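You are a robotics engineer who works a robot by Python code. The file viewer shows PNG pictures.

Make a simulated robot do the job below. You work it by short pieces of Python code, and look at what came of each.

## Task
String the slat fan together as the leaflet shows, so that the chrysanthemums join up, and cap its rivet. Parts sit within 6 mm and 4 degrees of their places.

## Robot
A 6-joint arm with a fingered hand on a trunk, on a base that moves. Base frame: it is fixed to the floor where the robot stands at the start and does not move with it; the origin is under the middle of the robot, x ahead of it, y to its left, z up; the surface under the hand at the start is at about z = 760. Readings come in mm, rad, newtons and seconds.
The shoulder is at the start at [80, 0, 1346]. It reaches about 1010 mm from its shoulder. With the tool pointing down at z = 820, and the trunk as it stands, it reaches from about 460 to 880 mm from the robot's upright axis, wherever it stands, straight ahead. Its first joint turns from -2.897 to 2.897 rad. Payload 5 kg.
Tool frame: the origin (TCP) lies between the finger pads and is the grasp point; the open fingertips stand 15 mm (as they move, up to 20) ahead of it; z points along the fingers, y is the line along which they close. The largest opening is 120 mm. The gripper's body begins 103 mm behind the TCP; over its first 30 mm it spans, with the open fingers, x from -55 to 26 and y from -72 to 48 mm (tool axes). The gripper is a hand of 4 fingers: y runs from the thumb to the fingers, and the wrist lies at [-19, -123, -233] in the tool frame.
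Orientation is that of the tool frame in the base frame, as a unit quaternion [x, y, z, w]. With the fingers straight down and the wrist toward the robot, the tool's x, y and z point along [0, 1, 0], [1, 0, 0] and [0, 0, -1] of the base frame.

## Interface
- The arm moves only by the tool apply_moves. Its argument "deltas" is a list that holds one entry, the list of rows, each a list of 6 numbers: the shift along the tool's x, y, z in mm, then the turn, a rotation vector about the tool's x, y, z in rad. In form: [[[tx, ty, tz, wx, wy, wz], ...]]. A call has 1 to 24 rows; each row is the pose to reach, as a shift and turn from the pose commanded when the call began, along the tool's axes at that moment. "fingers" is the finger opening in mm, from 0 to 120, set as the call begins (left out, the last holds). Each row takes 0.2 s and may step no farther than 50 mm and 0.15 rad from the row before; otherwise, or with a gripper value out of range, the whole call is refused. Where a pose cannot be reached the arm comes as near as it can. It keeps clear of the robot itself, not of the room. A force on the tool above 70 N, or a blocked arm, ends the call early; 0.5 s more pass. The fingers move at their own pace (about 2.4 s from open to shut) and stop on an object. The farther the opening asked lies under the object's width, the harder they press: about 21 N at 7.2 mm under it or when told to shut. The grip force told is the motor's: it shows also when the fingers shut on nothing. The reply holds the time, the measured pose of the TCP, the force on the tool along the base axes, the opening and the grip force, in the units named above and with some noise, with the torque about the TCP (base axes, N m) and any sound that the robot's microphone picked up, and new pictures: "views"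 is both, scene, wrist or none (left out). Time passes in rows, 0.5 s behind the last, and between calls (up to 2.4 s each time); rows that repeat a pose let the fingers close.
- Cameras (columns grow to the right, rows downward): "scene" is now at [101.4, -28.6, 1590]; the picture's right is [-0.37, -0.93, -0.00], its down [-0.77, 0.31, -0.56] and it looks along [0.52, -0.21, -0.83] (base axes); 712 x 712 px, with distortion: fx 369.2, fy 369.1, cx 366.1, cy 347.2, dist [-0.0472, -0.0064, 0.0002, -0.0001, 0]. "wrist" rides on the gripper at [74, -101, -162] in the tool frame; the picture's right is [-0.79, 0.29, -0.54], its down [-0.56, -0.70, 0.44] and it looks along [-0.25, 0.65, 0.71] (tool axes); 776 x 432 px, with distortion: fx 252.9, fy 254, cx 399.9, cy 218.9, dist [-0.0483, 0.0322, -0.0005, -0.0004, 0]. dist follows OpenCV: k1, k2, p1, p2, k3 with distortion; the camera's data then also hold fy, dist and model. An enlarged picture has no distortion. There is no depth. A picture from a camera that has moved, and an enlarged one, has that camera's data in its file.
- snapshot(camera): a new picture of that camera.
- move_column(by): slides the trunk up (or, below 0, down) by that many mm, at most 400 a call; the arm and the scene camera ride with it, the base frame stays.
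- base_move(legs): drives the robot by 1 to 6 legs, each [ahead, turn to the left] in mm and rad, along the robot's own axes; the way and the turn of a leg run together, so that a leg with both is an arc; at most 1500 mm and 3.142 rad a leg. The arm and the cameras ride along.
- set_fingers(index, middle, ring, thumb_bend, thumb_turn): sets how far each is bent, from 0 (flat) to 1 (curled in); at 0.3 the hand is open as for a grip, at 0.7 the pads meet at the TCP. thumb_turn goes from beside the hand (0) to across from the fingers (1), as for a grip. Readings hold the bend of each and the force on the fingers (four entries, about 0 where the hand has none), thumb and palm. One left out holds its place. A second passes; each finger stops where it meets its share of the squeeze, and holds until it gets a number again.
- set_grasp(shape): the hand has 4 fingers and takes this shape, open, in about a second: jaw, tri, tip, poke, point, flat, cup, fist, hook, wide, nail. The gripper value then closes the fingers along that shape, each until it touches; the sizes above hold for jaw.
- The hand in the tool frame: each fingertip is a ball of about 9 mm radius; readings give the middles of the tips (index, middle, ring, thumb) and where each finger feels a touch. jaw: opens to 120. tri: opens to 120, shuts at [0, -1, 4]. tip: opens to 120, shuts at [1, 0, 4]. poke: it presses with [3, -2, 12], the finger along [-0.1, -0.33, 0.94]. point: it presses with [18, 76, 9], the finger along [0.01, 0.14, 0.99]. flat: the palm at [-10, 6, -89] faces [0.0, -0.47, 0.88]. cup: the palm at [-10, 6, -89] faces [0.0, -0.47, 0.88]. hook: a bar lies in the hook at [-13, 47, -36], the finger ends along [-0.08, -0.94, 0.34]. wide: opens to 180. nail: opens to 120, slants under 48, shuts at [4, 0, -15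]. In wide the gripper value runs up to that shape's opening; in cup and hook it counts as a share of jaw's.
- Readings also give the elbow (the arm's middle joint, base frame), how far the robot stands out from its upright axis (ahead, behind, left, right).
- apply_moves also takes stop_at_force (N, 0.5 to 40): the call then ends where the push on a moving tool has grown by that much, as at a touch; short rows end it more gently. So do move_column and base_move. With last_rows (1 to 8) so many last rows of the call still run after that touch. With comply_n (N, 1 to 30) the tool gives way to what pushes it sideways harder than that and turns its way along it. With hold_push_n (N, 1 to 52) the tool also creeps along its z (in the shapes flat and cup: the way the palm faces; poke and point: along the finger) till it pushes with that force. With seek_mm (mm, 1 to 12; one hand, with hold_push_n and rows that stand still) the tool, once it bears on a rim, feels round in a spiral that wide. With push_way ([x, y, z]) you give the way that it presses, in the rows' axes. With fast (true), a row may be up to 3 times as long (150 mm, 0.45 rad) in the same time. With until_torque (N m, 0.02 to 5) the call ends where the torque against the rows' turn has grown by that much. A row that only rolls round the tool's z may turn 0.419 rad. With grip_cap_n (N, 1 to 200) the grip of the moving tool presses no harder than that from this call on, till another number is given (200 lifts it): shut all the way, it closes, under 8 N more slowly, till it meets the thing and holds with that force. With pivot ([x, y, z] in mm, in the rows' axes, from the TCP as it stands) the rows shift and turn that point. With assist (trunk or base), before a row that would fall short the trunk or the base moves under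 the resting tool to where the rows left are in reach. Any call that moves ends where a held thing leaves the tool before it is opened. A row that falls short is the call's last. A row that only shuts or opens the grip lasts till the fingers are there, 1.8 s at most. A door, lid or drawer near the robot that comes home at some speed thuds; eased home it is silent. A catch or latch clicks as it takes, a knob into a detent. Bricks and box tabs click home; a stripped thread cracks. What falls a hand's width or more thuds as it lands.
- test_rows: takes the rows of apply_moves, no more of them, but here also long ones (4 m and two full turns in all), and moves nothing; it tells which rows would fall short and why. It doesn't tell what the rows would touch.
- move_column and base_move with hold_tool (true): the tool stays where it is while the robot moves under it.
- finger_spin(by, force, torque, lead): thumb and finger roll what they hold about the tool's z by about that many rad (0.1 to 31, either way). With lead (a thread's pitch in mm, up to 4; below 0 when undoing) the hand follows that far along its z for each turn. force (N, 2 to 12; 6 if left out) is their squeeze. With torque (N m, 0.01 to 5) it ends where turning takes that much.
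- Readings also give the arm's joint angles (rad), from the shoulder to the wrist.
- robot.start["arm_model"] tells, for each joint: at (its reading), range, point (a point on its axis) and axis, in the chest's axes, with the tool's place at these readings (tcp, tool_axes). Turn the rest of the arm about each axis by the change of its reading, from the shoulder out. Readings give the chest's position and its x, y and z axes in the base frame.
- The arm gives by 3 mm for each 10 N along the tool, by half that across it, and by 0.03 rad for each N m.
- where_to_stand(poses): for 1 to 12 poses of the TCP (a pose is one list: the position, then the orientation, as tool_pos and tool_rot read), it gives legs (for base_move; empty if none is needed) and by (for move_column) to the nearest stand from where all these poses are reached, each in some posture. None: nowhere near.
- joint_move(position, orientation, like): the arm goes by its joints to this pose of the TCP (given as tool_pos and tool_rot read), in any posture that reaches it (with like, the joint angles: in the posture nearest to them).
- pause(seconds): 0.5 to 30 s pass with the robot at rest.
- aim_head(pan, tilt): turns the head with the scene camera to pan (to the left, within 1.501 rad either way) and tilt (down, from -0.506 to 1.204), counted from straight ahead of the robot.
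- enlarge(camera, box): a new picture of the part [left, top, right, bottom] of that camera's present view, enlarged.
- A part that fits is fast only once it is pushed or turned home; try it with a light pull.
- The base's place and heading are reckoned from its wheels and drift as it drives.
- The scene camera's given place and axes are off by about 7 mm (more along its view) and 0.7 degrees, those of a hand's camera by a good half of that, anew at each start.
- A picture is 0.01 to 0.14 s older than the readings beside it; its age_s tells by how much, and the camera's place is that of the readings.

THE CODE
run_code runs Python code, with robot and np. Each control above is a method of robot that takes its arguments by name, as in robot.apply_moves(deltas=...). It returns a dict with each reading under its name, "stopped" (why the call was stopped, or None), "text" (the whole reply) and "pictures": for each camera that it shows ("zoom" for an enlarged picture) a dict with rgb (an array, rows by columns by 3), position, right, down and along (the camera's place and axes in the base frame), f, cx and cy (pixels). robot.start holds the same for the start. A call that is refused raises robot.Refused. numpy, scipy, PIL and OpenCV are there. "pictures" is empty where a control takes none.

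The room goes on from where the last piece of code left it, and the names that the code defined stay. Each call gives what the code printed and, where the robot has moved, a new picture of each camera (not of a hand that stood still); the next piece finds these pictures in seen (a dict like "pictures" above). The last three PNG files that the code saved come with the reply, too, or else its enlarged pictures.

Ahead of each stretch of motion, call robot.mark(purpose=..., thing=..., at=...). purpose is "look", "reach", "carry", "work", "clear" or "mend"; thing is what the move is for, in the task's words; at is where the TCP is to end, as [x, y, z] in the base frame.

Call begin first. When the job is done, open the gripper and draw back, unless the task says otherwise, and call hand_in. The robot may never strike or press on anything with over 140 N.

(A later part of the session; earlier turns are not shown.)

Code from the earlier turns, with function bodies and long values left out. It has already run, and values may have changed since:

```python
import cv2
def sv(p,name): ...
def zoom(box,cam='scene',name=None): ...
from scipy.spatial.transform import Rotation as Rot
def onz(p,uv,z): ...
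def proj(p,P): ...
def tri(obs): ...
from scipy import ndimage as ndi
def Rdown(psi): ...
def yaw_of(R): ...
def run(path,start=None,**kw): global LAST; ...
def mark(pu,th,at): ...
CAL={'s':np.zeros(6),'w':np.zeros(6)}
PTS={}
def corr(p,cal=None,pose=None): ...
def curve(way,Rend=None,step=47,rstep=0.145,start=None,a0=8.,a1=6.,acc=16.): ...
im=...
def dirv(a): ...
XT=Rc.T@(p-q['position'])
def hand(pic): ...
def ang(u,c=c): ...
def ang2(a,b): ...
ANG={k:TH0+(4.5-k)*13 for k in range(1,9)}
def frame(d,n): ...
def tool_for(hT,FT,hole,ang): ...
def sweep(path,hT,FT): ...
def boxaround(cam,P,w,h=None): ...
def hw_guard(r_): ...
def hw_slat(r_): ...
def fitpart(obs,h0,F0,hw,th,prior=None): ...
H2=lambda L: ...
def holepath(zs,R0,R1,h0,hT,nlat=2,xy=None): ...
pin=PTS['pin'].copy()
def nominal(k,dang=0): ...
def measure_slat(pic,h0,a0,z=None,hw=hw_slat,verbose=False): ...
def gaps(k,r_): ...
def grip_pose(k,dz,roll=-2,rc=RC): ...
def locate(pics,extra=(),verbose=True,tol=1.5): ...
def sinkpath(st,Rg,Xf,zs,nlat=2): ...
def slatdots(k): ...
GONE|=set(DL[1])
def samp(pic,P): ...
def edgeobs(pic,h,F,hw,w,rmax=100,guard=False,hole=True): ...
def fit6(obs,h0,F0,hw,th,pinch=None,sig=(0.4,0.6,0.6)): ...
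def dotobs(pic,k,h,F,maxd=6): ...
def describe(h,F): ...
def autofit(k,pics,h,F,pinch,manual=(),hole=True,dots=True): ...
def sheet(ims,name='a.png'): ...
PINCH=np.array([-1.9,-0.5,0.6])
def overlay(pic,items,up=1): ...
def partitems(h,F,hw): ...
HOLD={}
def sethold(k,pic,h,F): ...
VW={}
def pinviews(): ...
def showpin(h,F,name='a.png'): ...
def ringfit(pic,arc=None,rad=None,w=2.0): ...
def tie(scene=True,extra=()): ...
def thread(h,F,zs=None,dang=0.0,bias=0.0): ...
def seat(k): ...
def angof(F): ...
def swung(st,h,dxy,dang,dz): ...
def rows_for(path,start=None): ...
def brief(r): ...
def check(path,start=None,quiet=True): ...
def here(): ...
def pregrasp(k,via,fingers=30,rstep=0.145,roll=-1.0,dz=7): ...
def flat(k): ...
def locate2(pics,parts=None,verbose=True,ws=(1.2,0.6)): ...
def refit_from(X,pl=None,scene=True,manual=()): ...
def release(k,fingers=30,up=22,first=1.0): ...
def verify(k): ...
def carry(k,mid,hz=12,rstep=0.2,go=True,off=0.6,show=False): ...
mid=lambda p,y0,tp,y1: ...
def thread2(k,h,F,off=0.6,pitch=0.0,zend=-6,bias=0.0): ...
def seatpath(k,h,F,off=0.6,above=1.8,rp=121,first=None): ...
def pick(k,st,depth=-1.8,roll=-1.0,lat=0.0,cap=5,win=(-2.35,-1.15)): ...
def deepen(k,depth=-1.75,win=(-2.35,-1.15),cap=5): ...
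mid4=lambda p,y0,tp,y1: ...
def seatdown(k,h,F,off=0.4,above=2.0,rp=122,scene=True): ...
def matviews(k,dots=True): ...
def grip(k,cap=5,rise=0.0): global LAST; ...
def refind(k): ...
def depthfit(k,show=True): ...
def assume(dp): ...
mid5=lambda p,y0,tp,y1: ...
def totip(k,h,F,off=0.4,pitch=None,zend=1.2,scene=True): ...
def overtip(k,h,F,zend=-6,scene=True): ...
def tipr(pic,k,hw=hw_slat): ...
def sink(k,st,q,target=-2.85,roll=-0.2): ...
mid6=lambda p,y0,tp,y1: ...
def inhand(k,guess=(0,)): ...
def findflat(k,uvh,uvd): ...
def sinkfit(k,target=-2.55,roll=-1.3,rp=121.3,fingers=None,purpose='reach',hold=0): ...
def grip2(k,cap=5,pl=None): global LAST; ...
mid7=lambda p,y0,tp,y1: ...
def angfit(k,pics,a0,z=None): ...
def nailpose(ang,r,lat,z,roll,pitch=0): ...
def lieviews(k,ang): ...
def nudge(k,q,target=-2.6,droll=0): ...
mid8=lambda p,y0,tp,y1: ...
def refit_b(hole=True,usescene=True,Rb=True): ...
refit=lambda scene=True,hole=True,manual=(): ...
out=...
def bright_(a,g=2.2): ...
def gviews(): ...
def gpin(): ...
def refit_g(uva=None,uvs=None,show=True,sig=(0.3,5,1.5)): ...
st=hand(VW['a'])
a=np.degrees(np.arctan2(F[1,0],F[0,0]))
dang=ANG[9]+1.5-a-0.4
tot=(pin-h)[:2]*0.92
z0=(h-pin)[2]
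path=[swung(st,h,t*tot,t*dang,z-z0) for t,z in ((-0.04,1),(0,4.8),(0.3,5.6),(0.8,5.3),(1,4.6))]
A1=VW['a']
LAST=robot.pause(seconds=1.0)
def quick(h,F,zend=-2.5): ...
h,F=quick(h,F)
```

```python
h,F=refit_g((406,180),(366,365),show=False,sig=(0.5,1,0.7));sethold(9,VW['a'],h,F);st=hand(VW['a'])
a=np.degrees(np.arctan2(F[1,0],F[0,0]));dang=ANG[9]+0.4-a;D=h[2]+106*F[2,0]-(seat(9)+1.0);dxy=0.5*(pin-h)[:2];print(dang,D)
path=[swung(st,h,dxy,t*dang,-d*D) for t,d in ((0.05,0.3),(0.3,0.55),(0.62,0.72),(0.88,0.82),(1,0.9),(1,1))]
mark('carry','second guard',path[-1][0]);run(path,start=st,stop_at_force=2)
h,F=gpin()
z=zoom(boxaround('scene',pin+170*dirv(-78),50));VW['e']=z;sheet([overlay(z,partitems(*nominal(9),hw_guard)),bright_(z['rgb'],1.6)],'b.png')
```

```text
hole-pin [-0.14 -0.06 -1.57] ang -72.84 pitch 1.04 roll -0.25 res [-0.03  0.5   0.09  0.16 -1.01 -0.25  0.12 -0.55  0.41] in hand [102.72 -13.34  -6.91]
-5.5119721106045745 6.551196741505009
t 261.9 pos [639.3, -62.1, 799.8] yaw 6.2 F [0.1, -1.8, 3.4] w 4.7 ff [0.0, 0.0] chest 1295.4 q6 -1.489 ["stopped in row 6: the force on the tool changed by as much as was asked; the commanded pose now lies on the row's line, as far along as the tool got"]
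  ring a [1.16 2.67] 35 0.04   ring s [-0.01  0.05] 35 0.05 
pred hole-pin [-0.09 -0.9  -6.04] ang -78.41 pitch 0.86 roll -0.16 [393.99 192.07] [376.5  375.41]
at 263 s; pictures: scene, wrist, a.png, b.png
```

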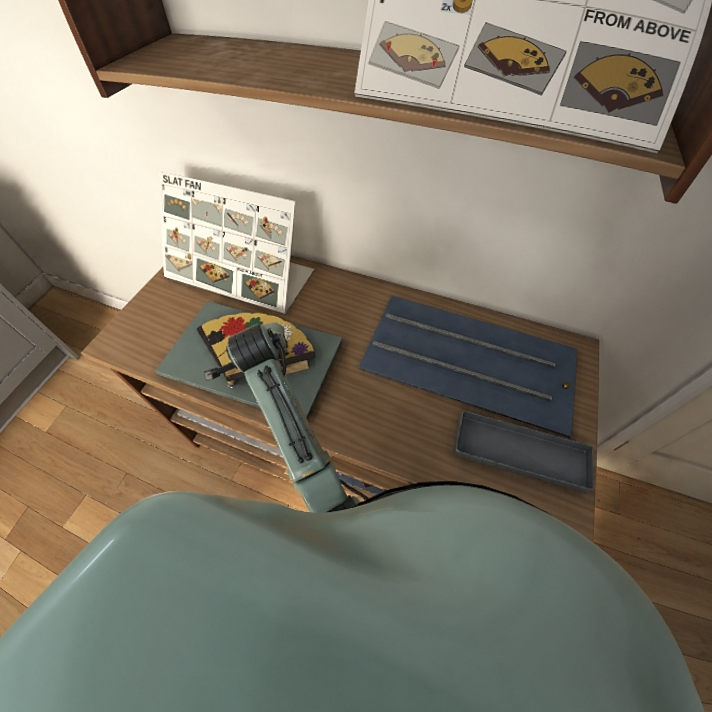

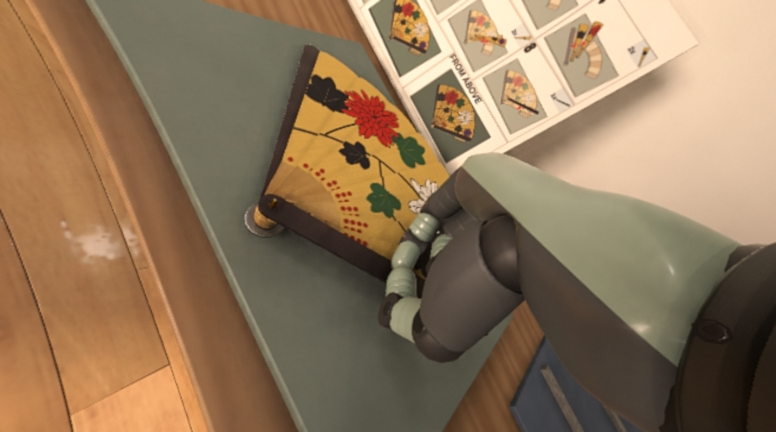

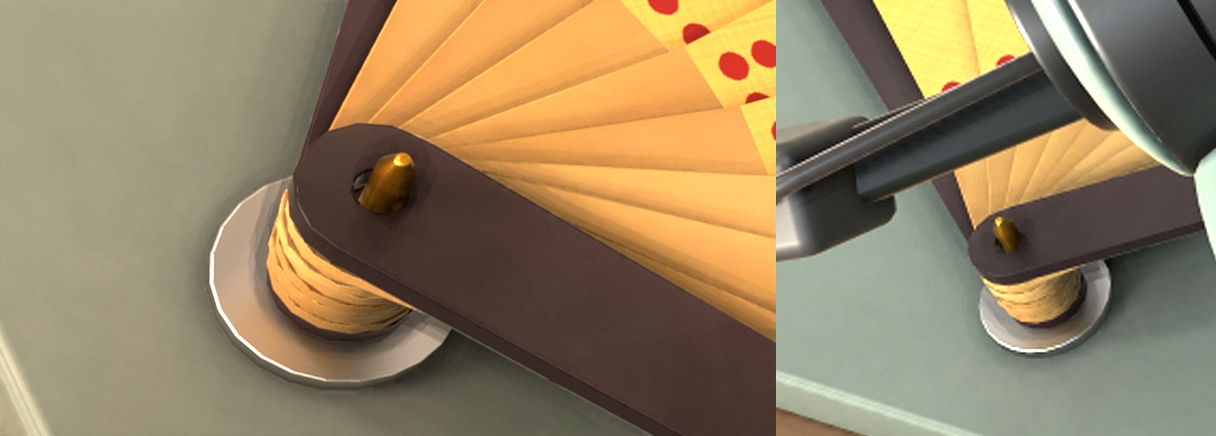

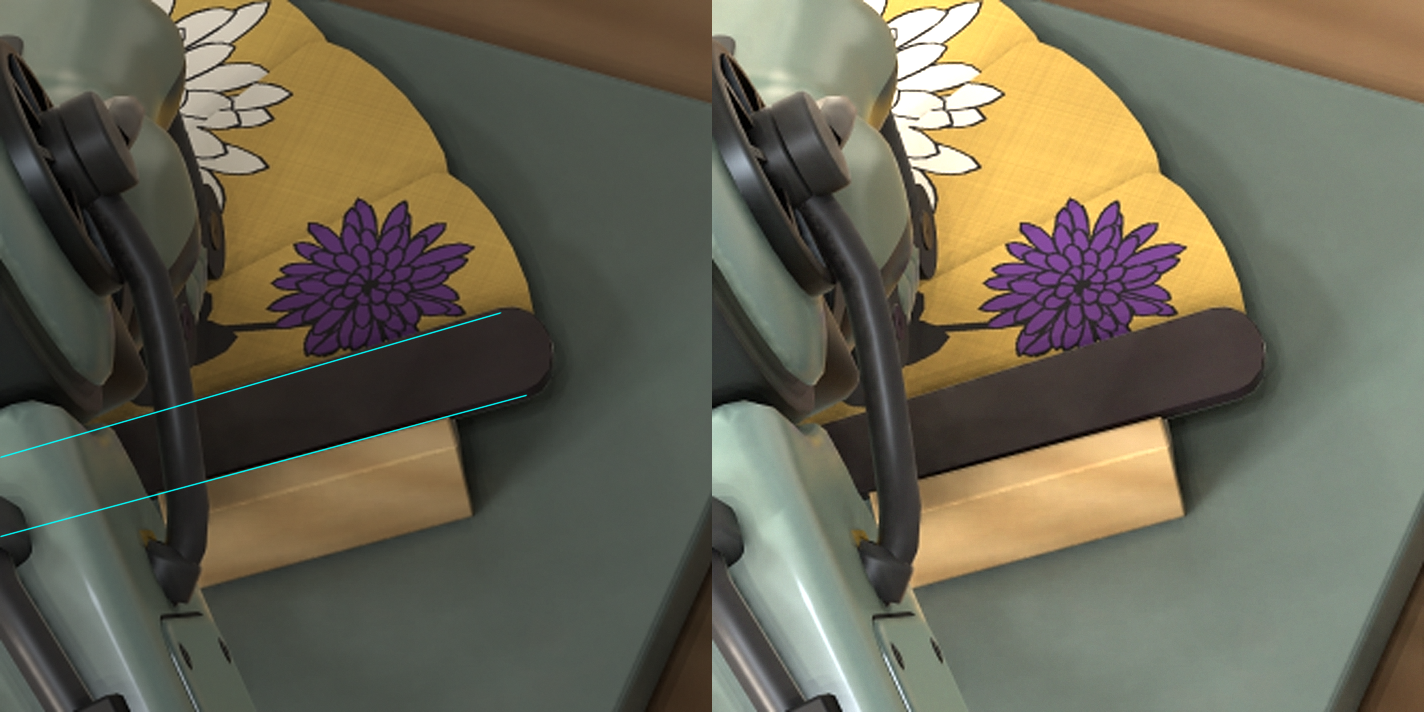

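```python
z=zoom(boxaround('scene',pin+110*dirv(28)+[0,0,-25],100));VW['g0']=z
def leftedge(pic,k,rs,hw,ztop,span=8):
    h,F=nominal(k);h[2]=ztop;out=[]
    for r_ in rs:
        ys=np.arange(hw(r_)-3,hw(r_)+span,0.05);P=h+r_*F[:,0]+np.outer(ys,F[:,1]);v,uv,ok=samp(pic,P[None]);v=v[0]
        g=np.convolve(v[:,1]-v[:,0],np.ones(7)/7,'same');j=np.argmax(np.gradient(g)[8:-8])+8;out.append(ys[j]-hw(r_))
    return np.array(out)
rs=np.array([40,70,100,130,160,190.]);e=leftedge(z,0,rs,hw_guard,seat(0));print(e,np.degrees(np.polyfit(rs,e,1)[0]),np.polyfit(rs,e,1))
zw=zoom([240,30,360,200],'wrist');e=leftedge(zw,0,rs,hw_guard,seat(0));print(e,np.degrees(np.polyfit(rs,e,1)[0]))
sv({'rgb':overlay(z,partitems(*nominal(0),hw_guard)+partitems(*nominal(1),hw_slat))},'a.png')
```

```text
[4.7  0.7  1.4  2.2  2.95 3.8 ] 0.1664305976332394 [0.   2.29]
[1.65 2.35 3.05 4.   4.65 5.45] 1.4651349332630996
at 264 s; pictures: a.png
```

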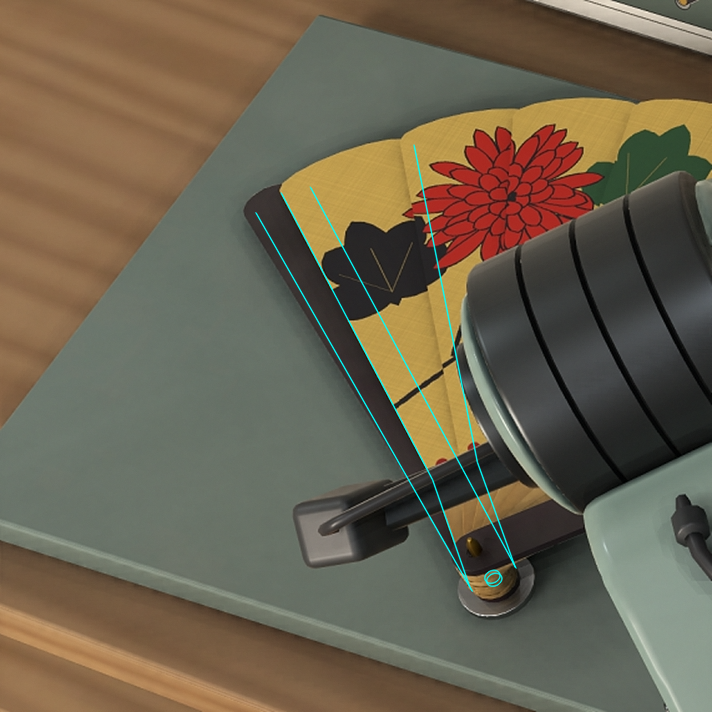

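```python
import inspect
print(PTS.keys(), GONE)
s=robot.snapshot(camera='scene')['pictures']['scene'];w=robot.snapshot(camera='wrist')['pictures']['wrist']
sv(s,'a.png');sv(w,'b.png')
z=zoom(boxaround('scene',pin+[80,-40,-20],170),'scene','c.png')
```

```text
dict_keys(['cap', 'd0', 'd1', 'd10', 'd11', 'd12', 'd13', 'd14', 'd15', 'd16', 'd17', 'd18', 'd19', 'd2', 'd20', 'd21', 'd22', 'd23', 'd24', 'd25', 'd26', 'd27', 'd28', 'd29', 'd3', 'd30', 'd31', 'd32', 'd33', 'd34', 'd35', 'd4', 'd5', 'd6', 'd7', 'd8', 'd9', 'gA', 'gB', 'h1', 'h2', 'h3', 'h4', 'h5', 'h6', 'h7', 'h8', 'i3', 'i4', 'i5', 'i6', 'i7', 'i8', 'o3', 'o4', 'o5', 'o6', 'o7', 'o8', 'ring', 'rivhead', 'rivtip', 'sbi', 'sbo', 'sti', 'sto', 'bA', 'i0', 'i2', 'o0', 'o1', 'o2', 'i1', 'pin']) {'d33', 'd13', 'd1', 'd19', 'd3', 'd11', 'd21', 'd14', 'd26', 'd10', 'd23', 'd27', 'd6', 'd12', 'd15', 'd2', 'd5', 'd29', 'd20', 'd17', 'd16', 'd4', 'd7', 'd9', 'd28', 'd18', 'd24', 'd34', 'd0', 'd35', 'd30', 'd31', 'd32', 'd22', 'd25', 'd8'}
at 264 s; pictures: a.png, b.png, c.png
```

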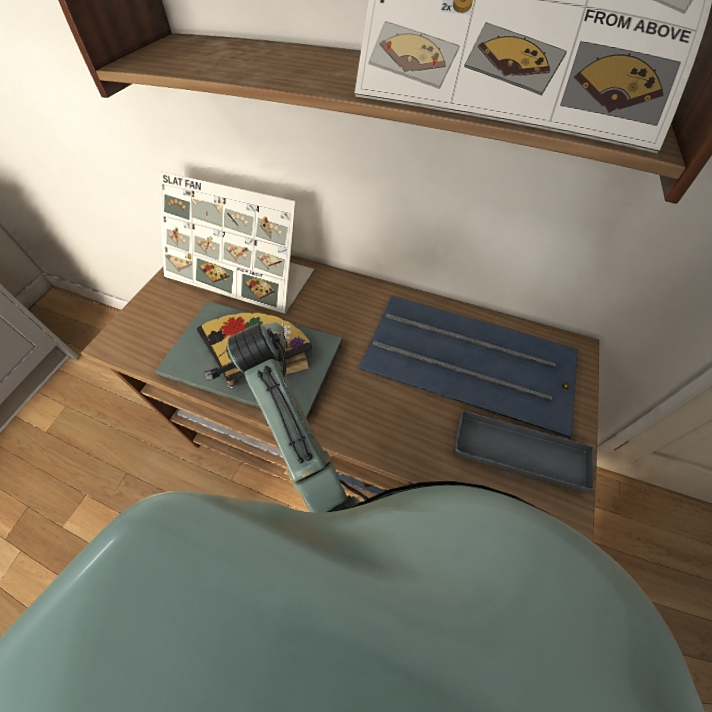

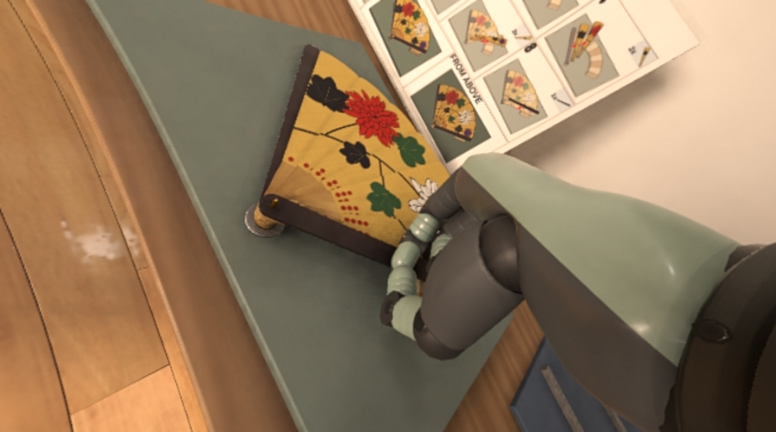

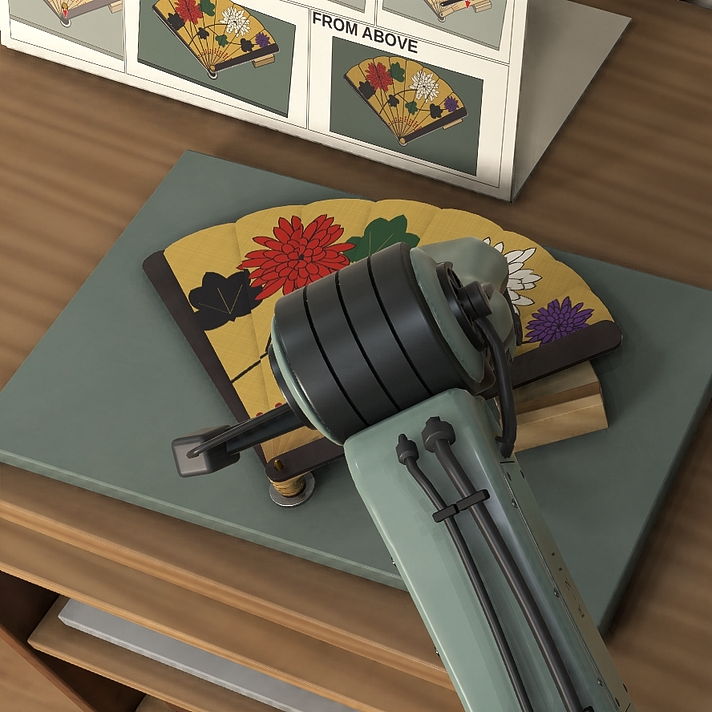

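```python
HOLD['k']=9
VW['a']=zoom(boxaround('wrist',pin+[0,0,-8],125,70),'wrist')
h0,F0=nominal(0)
VW['b']=zoom(boxaround('wrist',h0+110*F0[:,0],260,200),'wrist')
VW['s']=zoom(boxaround('scene',h0+95*F0[:,0],100))
tie()
rs=np.array([40,70,100,130,160,190.])
print(leftedge(VW['s'],0,rs,hw_guard,seat(0)));print(leftedge(VW['b'],0,rs,hw_guard,seat(0)))
sheet([overlay(VW['s'],partitems(h0,F0,hw_guard)+partitems(*nominal(1),hw_slat))]);sv({'rgb':overlay(VW['b'],partitems(h0,F0,hw_guard))},'b.png')
z=zoom([236,268,286,312],'scene','c.png')
```

```text
ring a [1.28 2.67] 35 0.04   ring s [0.02 0.05] 35 0.07 
[1.   0.5  1.45 2.3  2.8  3.65]
[-0.05  0.5   1.25  2.15  2.9   3.7 ]
at 264 s; pictures: a.png, b.png, c.png
```

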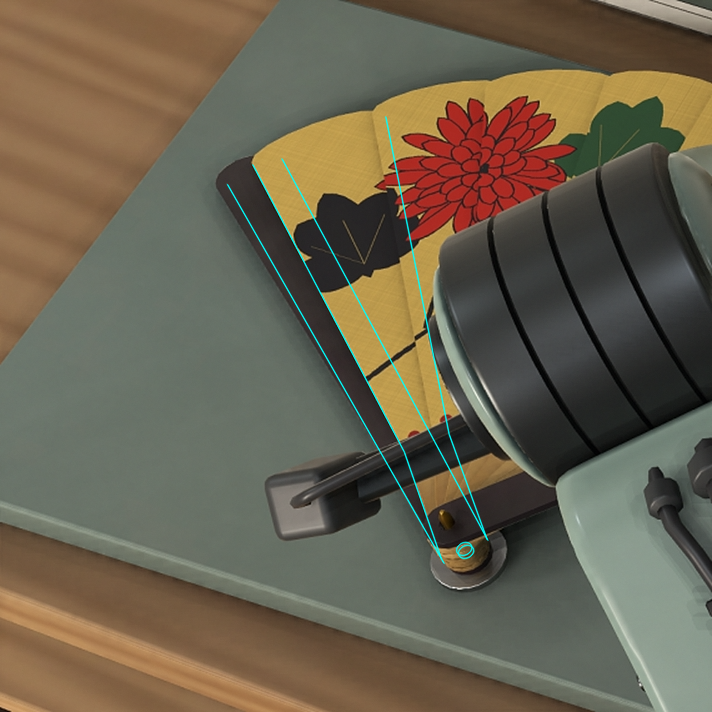

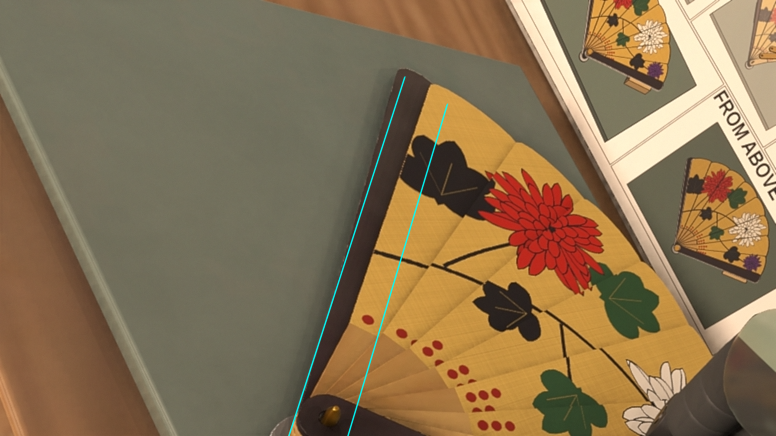

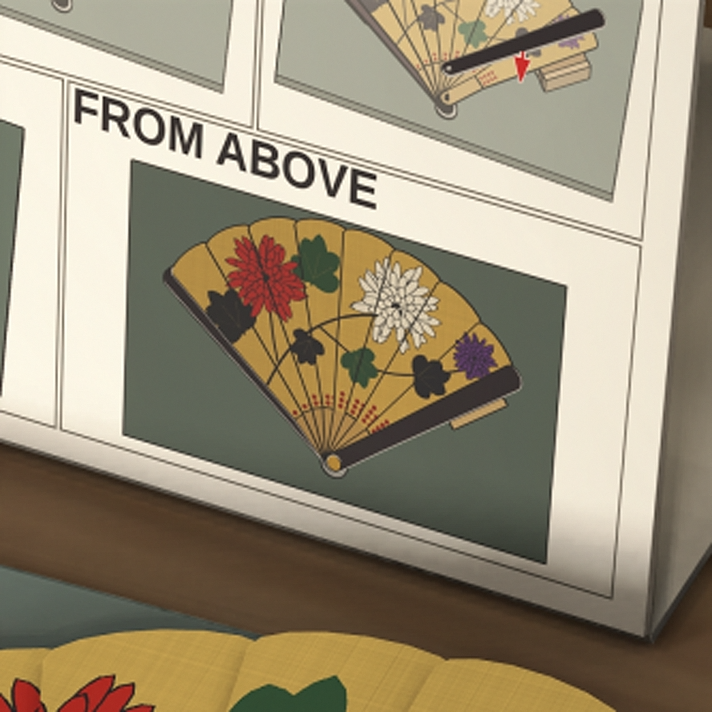

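```python
st=here();p,R=st;print(p,yaw_of(R))
a=ANG[0];T=pin+110*dirv(a)+24*dirv(a+90);T[2]=790
Rn=Rdown(a)@Rot.from_rotvec([np.radians(1.3),0,0]).as_matrix()
mid=(p+T)/2+8*dirv(-20)
path=[(p+[0,0,2.5],R)]+curve([(p[0],p[1]+2,815,8),(mid[0],mid[1],822,17),(T[0],T[1]-3,810,26),(T[0],T[1],T[2],a)],Rn,start=(p+[0,0,2.5],R))
check(path)
for q,_ in path: print(np.round(q,1))
mark('reach','first guard',T);run(path,start=st)
```

```text
[637.73 -64.03 801.19] 6.143562302664524
9 rows; min margins [118.25   0.49 908.34] [8 2 0]
[637.7 -64.  803.7]
[637.7 -63.3 811.1]
[644.  -48.3 818.6]
[661.2 -15.1 821.2]
[678.8  25.2 821.9]
[691.5  67.2 819.3]
[700.3 101.1 813. ]
[701.1 108.8 795.6]
[701.1 109.  790. ]
t 266.6 pos [701.9, 111.0, 787.5] yaw 26.8 F [-0.5, -0.6, 0.1] w 0.0 ff [0.0, 0.1] chest 1295.4 q6 -1.241 []
at 267 s; pictures: scene, wrist
```

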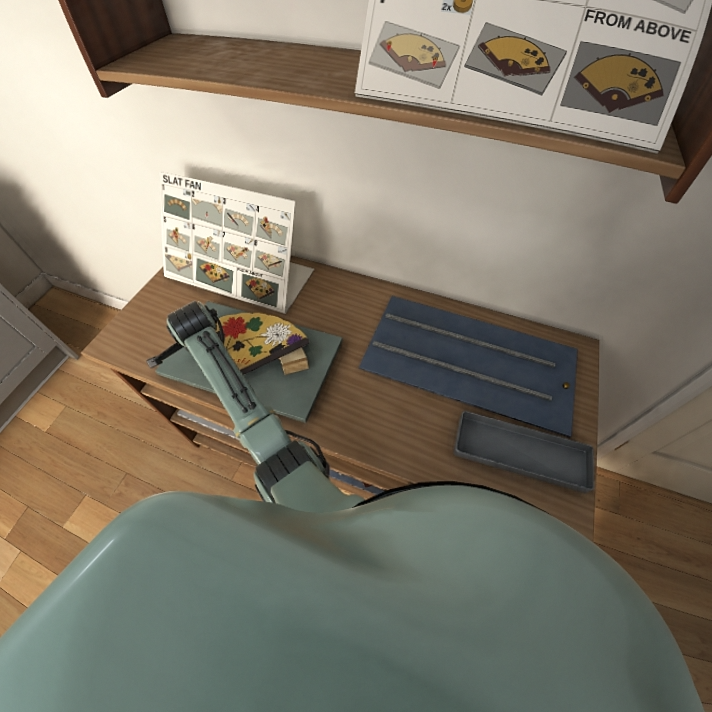

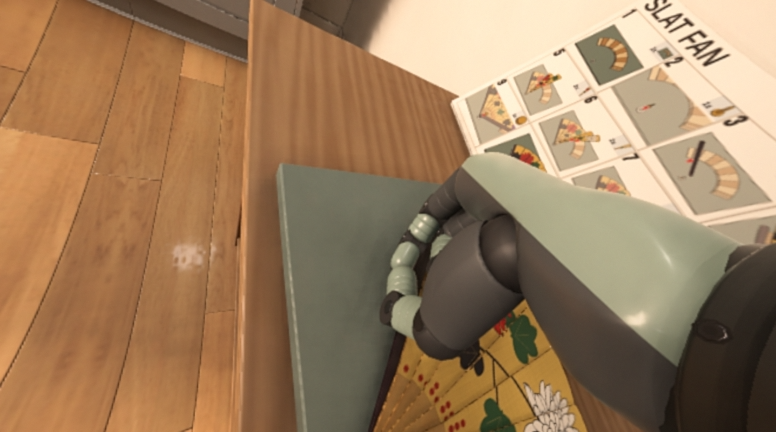

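```python
print(LAST['fingertips'],LAST['gripper_width'])
VW['b']=zoom([290,200,530,432],'wrist','a.png')
h9,F9=nominal(9)
VW['s']=zoom(boxaround('scene',pin+110*dirv(-45),120))
sv({'rgb':overlay(VW['s'],partitems(h9,F9,hw_guard))},'b.png')
st=hand(VW['b']);print(st[0],yaw_of(st[1]))
print(leftedge(VW['b'],0,np.array([40,50,60,70,80,90.]),hw_guard,seat(0)))
VW['n']=zoom([350,250,450,350],'wrist')
p,R=st
it=[('line',np.array([p+R@PINCH,p+R@PINCH+[0,0,-10]]),(255,0,0))]+partitems(h0,F0,hw_guard)
for t in (LAST['fingertips'][0],LAST['fingertips'][3]): it.append(('circ',p+R@np.array(t),9,(0,255,0)))
sv({'rgb':overlay(VW['n'],it)},'c.png')
```

```text
[[5.9, 3.7, -14.9], [-11.2, -4.0, -65.8], [-33.0, -7.7, -73.9], [2.2, -10.1, -17.0]] 0.0
[702.73 110.49 789.22] 26.783453125761028
[ 1.7   1.7   2.1   2.4   4.05 -2.  ]
at 267 s; pictures: a.png, b.png, c.png
```

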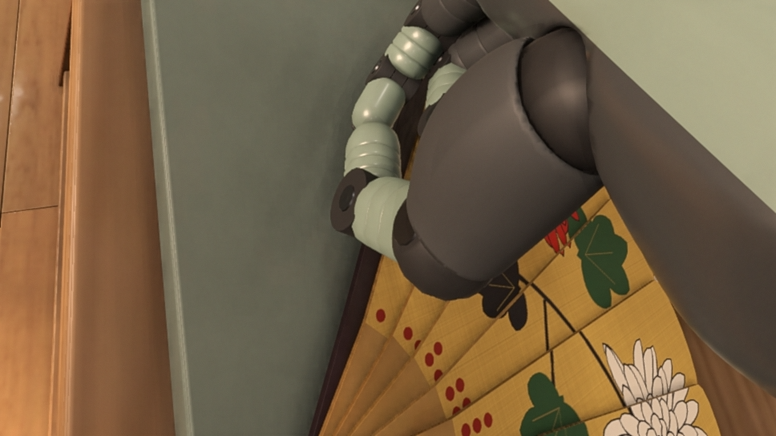

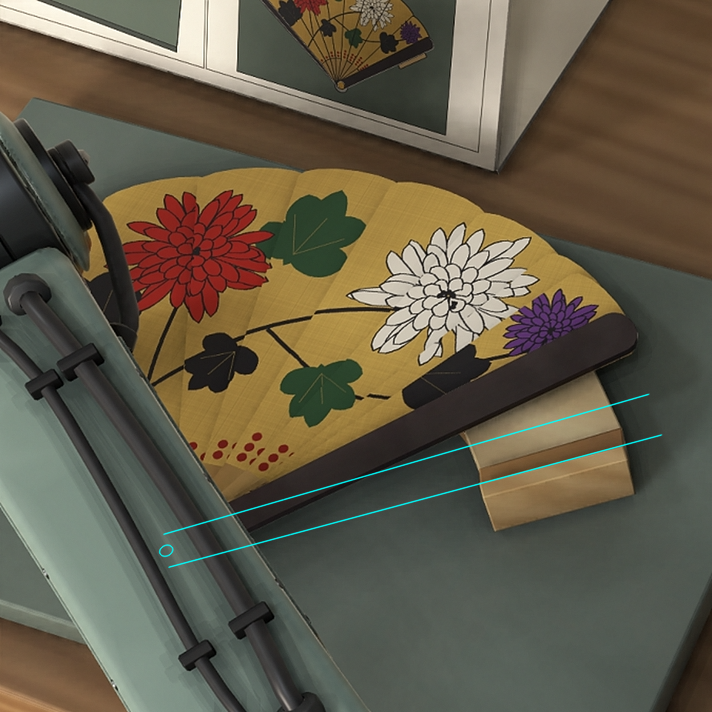

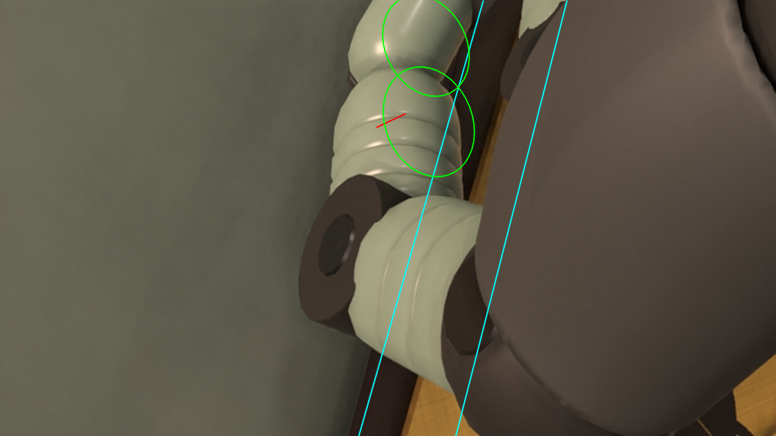

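```python
VW['s']=zoom(boxaround('scene',pin+130*dirv(-58)+[0,0,-10],75))
it=[]
for k in (5,6,7,8):
    h,F=nominal(k);rr=np.array([48,201.]);it.append(('line',h+np.outer(rr,F[:,0])+np.outer(hw_slat(rr),F[:,1])))
sv(VW['s'],'a.png')
sv({'rgb':overlay(VW['s'],it+partitems(*nominal(9,11),hw_guard))},'b.png')
z=zoom(boxaround('scene',pin+55*dirv(-50)+[0,0,-10],60),'scene','c.png')
```

```text
at 267 s; pictures: a.png, b.png, c.png
```

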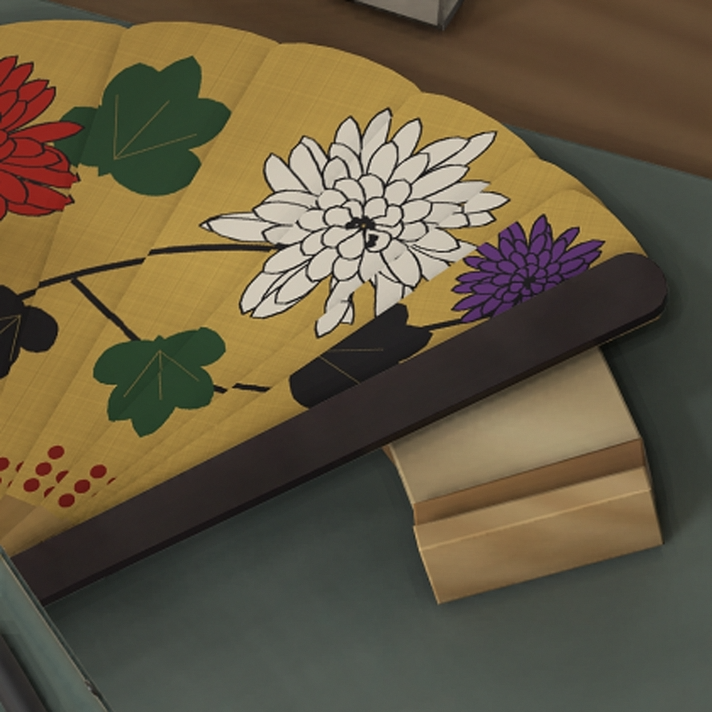

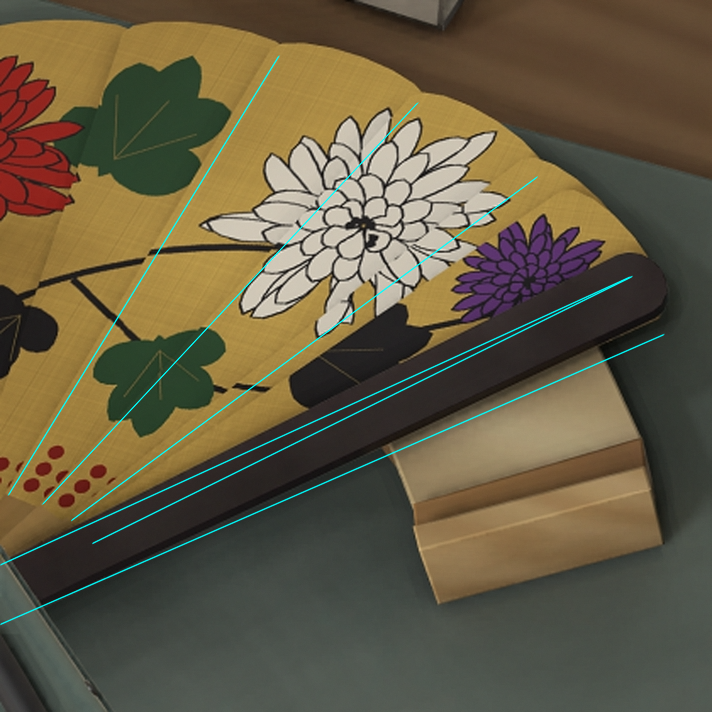

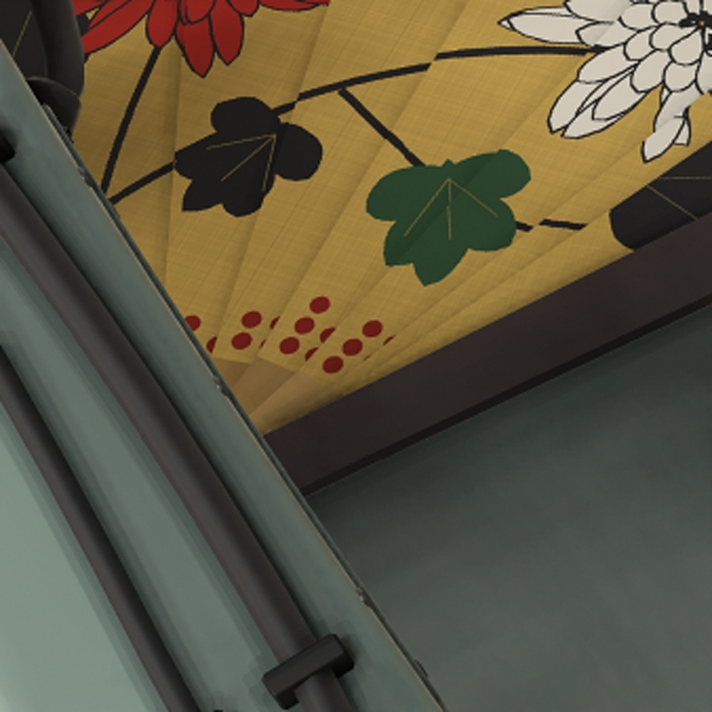

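```python
def polar(pic,z,a0,a1,r0=40,r1=215,sa=10,sr=4):
    A=np.arange(a0,a1,-1/sa);Rr=np.arange(r1,r0,-1/sr)
    P=np.stack([pin[0]+Rr[:,None]*np.cos(np.radians(A))[None],pin[1]+Rr[:,None]*np.sin(np.radians(A))[None],np.full((len(Rr),len(A)),z)],2)
    v,uv,ok=samp(pic,P);return np.clip(v*ok[...,None],0,255).astype(np.uint8),A,Rr
VW['s']=zoom(boxaround('scene',pin+120*dirv(-55)+[0,0,-10],100))
im,A,Rr=polar(VW['s'],seat(8),-20,-95,sa=12)
im=bright_(im).copy() if False else im.copy()
for a_ in range(-20,-95,-5):
    x=int((-20-a_)*12);cv2.line(im,(x,0),(x,12),(255,255,255),1);cv2.putText(im,str(a_),(x+2,24),0,0.4,(255,255,255),1)
for k in (5,6,7,8):
    rr=np.linspace(48,201,30);aa=ANG[k]+np.degrees(np.arctan(hw_slat(rr)/rr))
    for r_,a_ in zip(np.hypot(rr,hw_slat(rr)),aa): cv2.circle(im,(int((-20-a_)*12),int((215-r_)*4)),1,(0,255,255),-1)
sv({'rgb':im},'a.png')
# guard edges
out=[]
for r_ in (60,80,100,120,140,160,180,190):
    ys=np.arange(-16,16,0.05);P=np.r_[pin[:2],seat(9)]+r_*dirv(-66)+np.outer(ys,dirv(24));v,uv,ok=samp(VW['s'],P[None]);g=ndi.gaussian_filter1d(v[0].mean(1),3,order=1)
    out.append((r_,ys[np.argmax(g*(ys>2))],ys[np.argmin(g*(ys<-2))],hw_guard(r_)))
print(np.round(out,2))
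ANG_=ANG[9];ANG[9]=-66;print(tipr(VW['s'],9));ANG[9]=ANG_;print(tipr(VW['s'],6),tipr(VW['s'],5))
```

```text
Traceback (most recent call last):
  File "code199", line 6, in <module>
    im,A,Rr=polar(VW['s'],seat(8),-20,-95,sa=12)
            ~~~~~^^^^^^^^^^^^^^^^^^^^^^^^^^^^^^^
  File "code199", line 4, in polar
    v,uv,ok=samp(pic,P);return np.clip(v*ok[...,None],0,255).astype(np.uint8),A,Rr
                                       ~^~~~~~~~~~~~~
ValueError: operands could not be broadcast together with shapes (700,900,3) (700,1)
at 267 s; pictures: 1137_zoom.png
```

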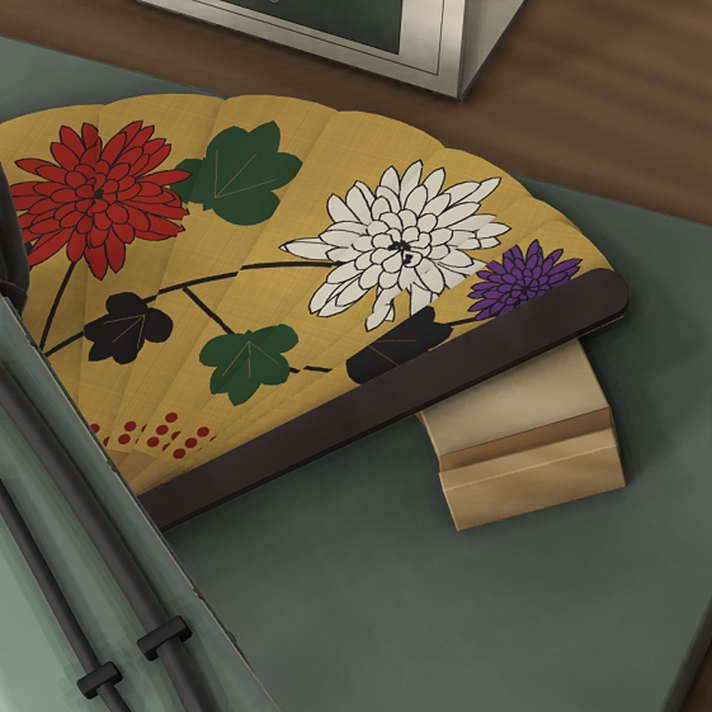

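```python
def polar(pic,z,a0,a1,r0=40,r1=215,sa=12,sr=4,ks=(5,6,7,8)):
    A=np.arange(a0,a1,-1/sa);Rr=np.arange(r1,r0,-1/sr)
    P=np.stack([pin[0]+Rr[:,None]*np.cos(np.radians(A))[None],pin[1]+Rr[:,None]*np.sin(np.radians(A))[None],np.full((len(Rr),len(A)),z)],2)
    v,uv,ok=samp(pic,P);im=np.ascontiguousarray(np.clip(v*1.3,0,255).astype(np.uint8))
    for a_ in range(int(a0),int(a1),-5):
        x=int((a0-a_)*sa);cv2.line(im,(x,0),(x,12),(255,255,255),1);cv2.putText(im,str(a_),(x+2,24),0,0.4,(255,255,255),1)
    for k in ks:
        hw=hw_slat if 1<=k<=8 else hw_guard
        for sg in ((1,) if 1<=k<=8 else (1,-1)):
            rr=np.linspace(48,201,24);aa=ANG[k]+sg*np.degrees(np.arctan(hw(rr)/rr))
            P=np.array([np.r_[(pin+r_*dirv(a_))[:2],seat(k)] for r_,a_ in zip(np.hypot(rr,hw(rr)),aa)])
            for X in P:
                Y=onz(corr(pic),proj(corr(pic),X)[0],z)-pin
                cv2.circle(im,(int((a0-np.degrees(np.arctan2(Y[1],Y[0])))*sa),int((r1-np.hypot(*Y[:2]))*sr)),1,(0,255,255),-1)
    return im
sv({'rgb':polar(VW['s'],seat(8),-20,-95,ks=(5,6,7,8,9))},'a.png')
out=[]
for r_ in (60,80,100,120,140,160,180,190):
    ys=np.arange(-16,16,0.05);P=np.r_[pin[:2],seat(9)]+r_*dirv(-66)+np.outer(ys,dirv(24));v,uv,ok=samp(VW['s'],P[None]);g=ndi.gaussian_filter1d(v[0].mean(1),3,order=1)
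    out.append((r_,ys[np.argmax(g*(ys>2))],ys[np.argmin(g*(ys<-2))],hw_guard(r_)))
print(np.round(out,2))
ANG_=ANG[9];ANG[9]=-66;print(tipr(VW['s'],9));ANG[9]=ANG_;print(tipr(VW['s'],6),tipr(VW['s'],5))
```

```text
[[ 60.     9.    -9.5    8.82]
 [ 80.     9.6   -9.75   9.09]
 [100.    10.15  -9.85   9.37]
 [120.    13.15  -9.9    9.64]
 [140.    10.95 -10.4    9.92]
 [160.    11.9  -10.5   10.19]
 [180.    13.95 -10.75  10.46]
 [190.    15.05 -10.55  10.6 ]]
[206.1  206.05 208.65 209.85 203.65]
[208.3 209.5 204.6 199.9 196.2] [196.1  210.1  210.4  210.4  210.05]
at 267 s; pictures: a.png
```

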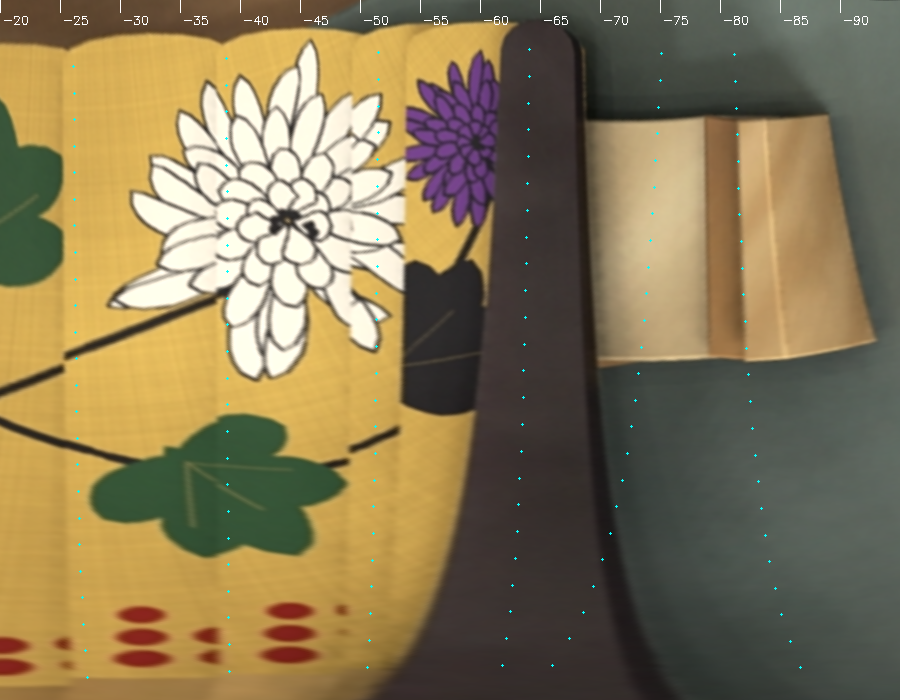

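```python
st=here();p,R=st;a=ANG[0]
def P_(r_,lat,z,a): return np.r_[(pin+r_*dirv(a)+lat*dirv(a+90))[:2],z]
W=[(23.5,784.5),(22.5,780),(21.3,777.3),(20,776.2),(18.8,776),(17.8,776),(17,776),(16.3,776),(15.6,776),(15,776),(14.4,776),(13.8,776),(13.2,776)]
path=[(P_(111,l,z,a),R) for l,z in W]
mark('work','first guard',path[-1][0]);r=run(path,start=st,stop_at_force=2)
VW['b']=zoom([290,200,530,432],'wrist','a.png');p,R=hand(VW['b']);print(p,(p-pin)@dirv(a),(p-pin)@dirv(a+90))
print(leftedge(VW['b'],0,np.array([40,50,60,70,75.]),hw_guard,seat(0)))
```

```text
t 269.8 pos [706.7, 100.0, 774.4] yaw 26.8 F [0.0, -0.2, -0.2] w 0.0 ff [0.1, 0.0] chest 1295.4 q6 -1.21 ["stopped in row 13: the force on the tool changed by as much as was asked; the commanded pose now lies on the row's line, as far along as the tool got"]
[706.19 100.2  777.05] 110.52998483292916 13.87384962962063
[ 1.4  1.1  1.2 -0.8 -0.1]
at 270 s; pictures: scene, wrist, a.png
```

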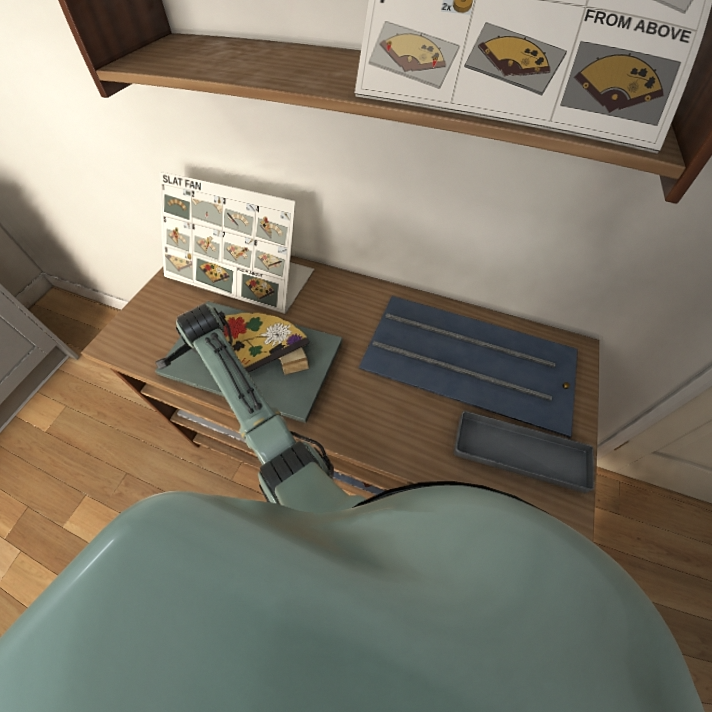

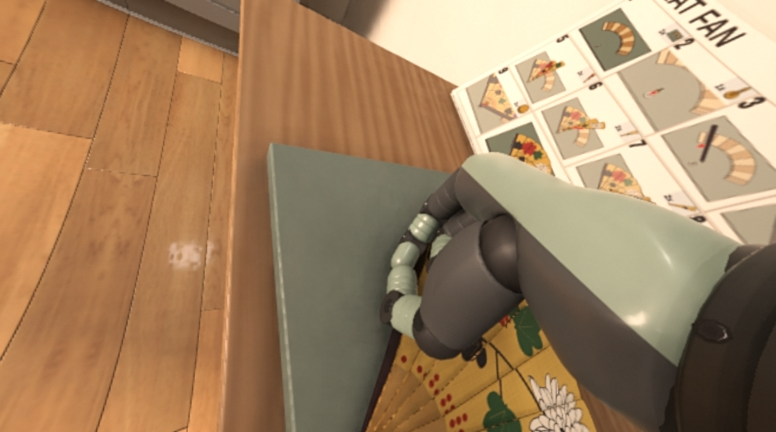

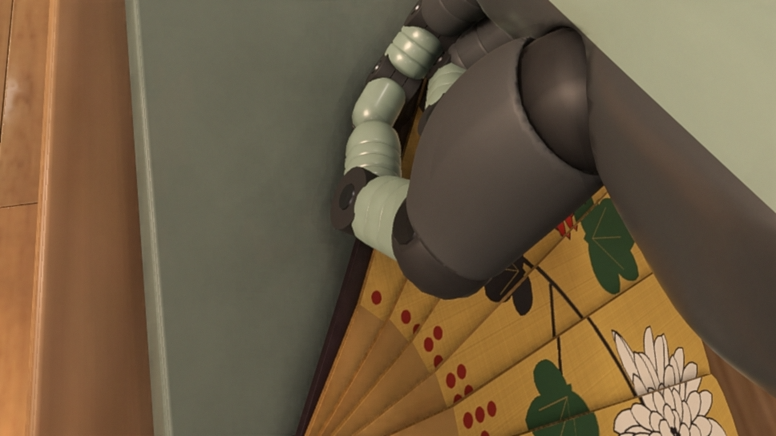

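```python
VW['n']=zoom([360,320,450,432],'wrist')
it=partitems(h0,F0,hw_guard)+partitems(*nominal(1),hw_slat)
hb=h0-[0,0,3];it+=[(x[0],x[1],(255,0,0)) for x in partitems(hb,F0,hw_guard)]
sv({'rgb':overlay(VW['n'],it)},'a.png')
VW['f']=zoom([385,210,465,300],'wrist');sv({'rgb':np.hstack([VW['f']['rgb'],overlay(VW['f'],it)])},'b.png')
VW['s']=zoom(boxaround('scene',h0+170*F0[:,0],70));sv({'rgb':overlay(VW['s'],it)},'c.png')
rs=np.arange(30,76,5.)
print(leftedge(VW['n'],0,rs,hw_guard,seat(0)-3))
```

```text
[-0.25 -0.3  -0.4  -0.55 -0.55 -0.5  -0.4  -0.4  -0.5   1.35]
at 270 s; pictures: a.png, b.png, c.png
```

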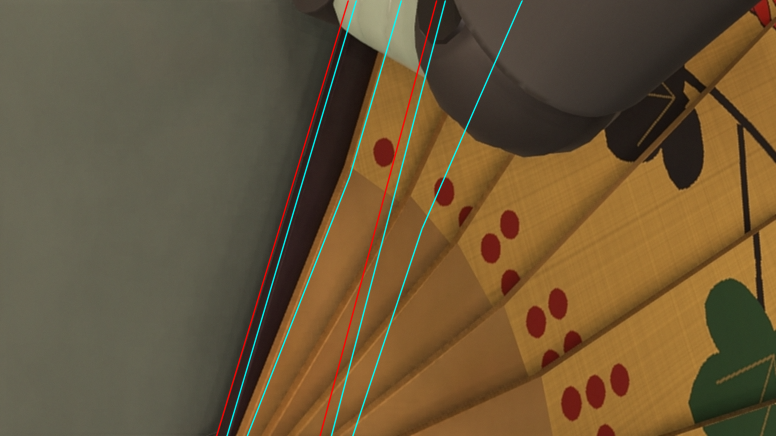

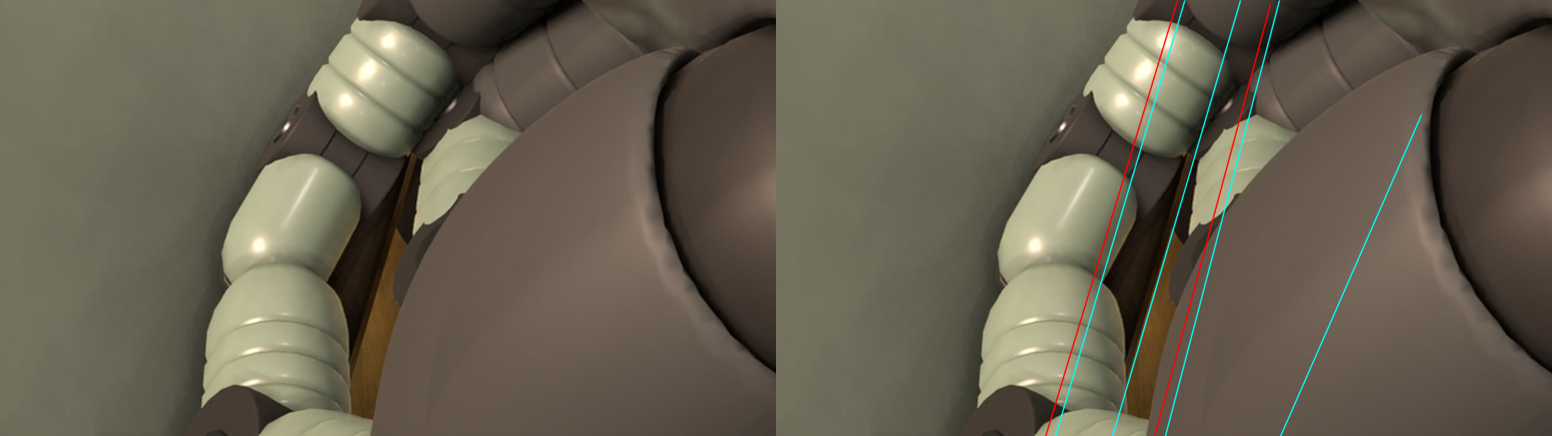

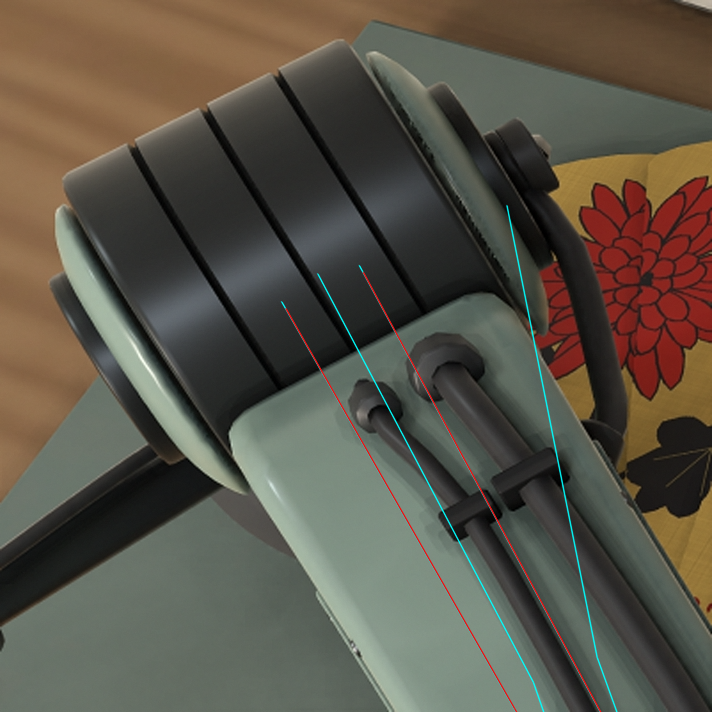

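```python
VW['f']=zoom([365,235,445,300],'wrist');p,R=hand(VW['f']);q=corr(VW['f'])
def sph(C,r_,col):
    d=C-q['position'];d/=np.linalg.norm(d);u=np.cross(d,[0,0,1]);u/=np.linalg.norm(u);v=np.cross(d,u);t=np.linspace(0,2*np.pi,50)
    return ('line',C+r_*(np.outer(np.cos(t),u)+np.outer(np.sin(t),v)),col)
ft=np.array(LAST['fingertips']);print(ft)
ims=[]
for off in ((0,0,5.6),(2.5,-1,5.6)):
    it=[sph(p+R@(ft[i]+off),9,c) for i,c in ((0,(255,0,0)),(3,(0,0,255)))]
    ims.append(overlay(VW['f'],it))
sheet(ims,'a.png');print(XT,CAL)
```

```text
[[  5.3   5.5 -15.4]
 [-11.2  -4.  -65.8]
 [-33.   -7.7 -73.9]
 [  2.7 -10.2 -16.7]]
[  2.23  43.02 196.69] {'s': array([ -1.87,  -1.09, -13.31,   0.  ,   0.  ,   0.  ]), 'w': array([-1.37, -2.  ,  3.27, -0.  ,  0.  ,  0.  ])}
at 270 s; pictures: a.png
```

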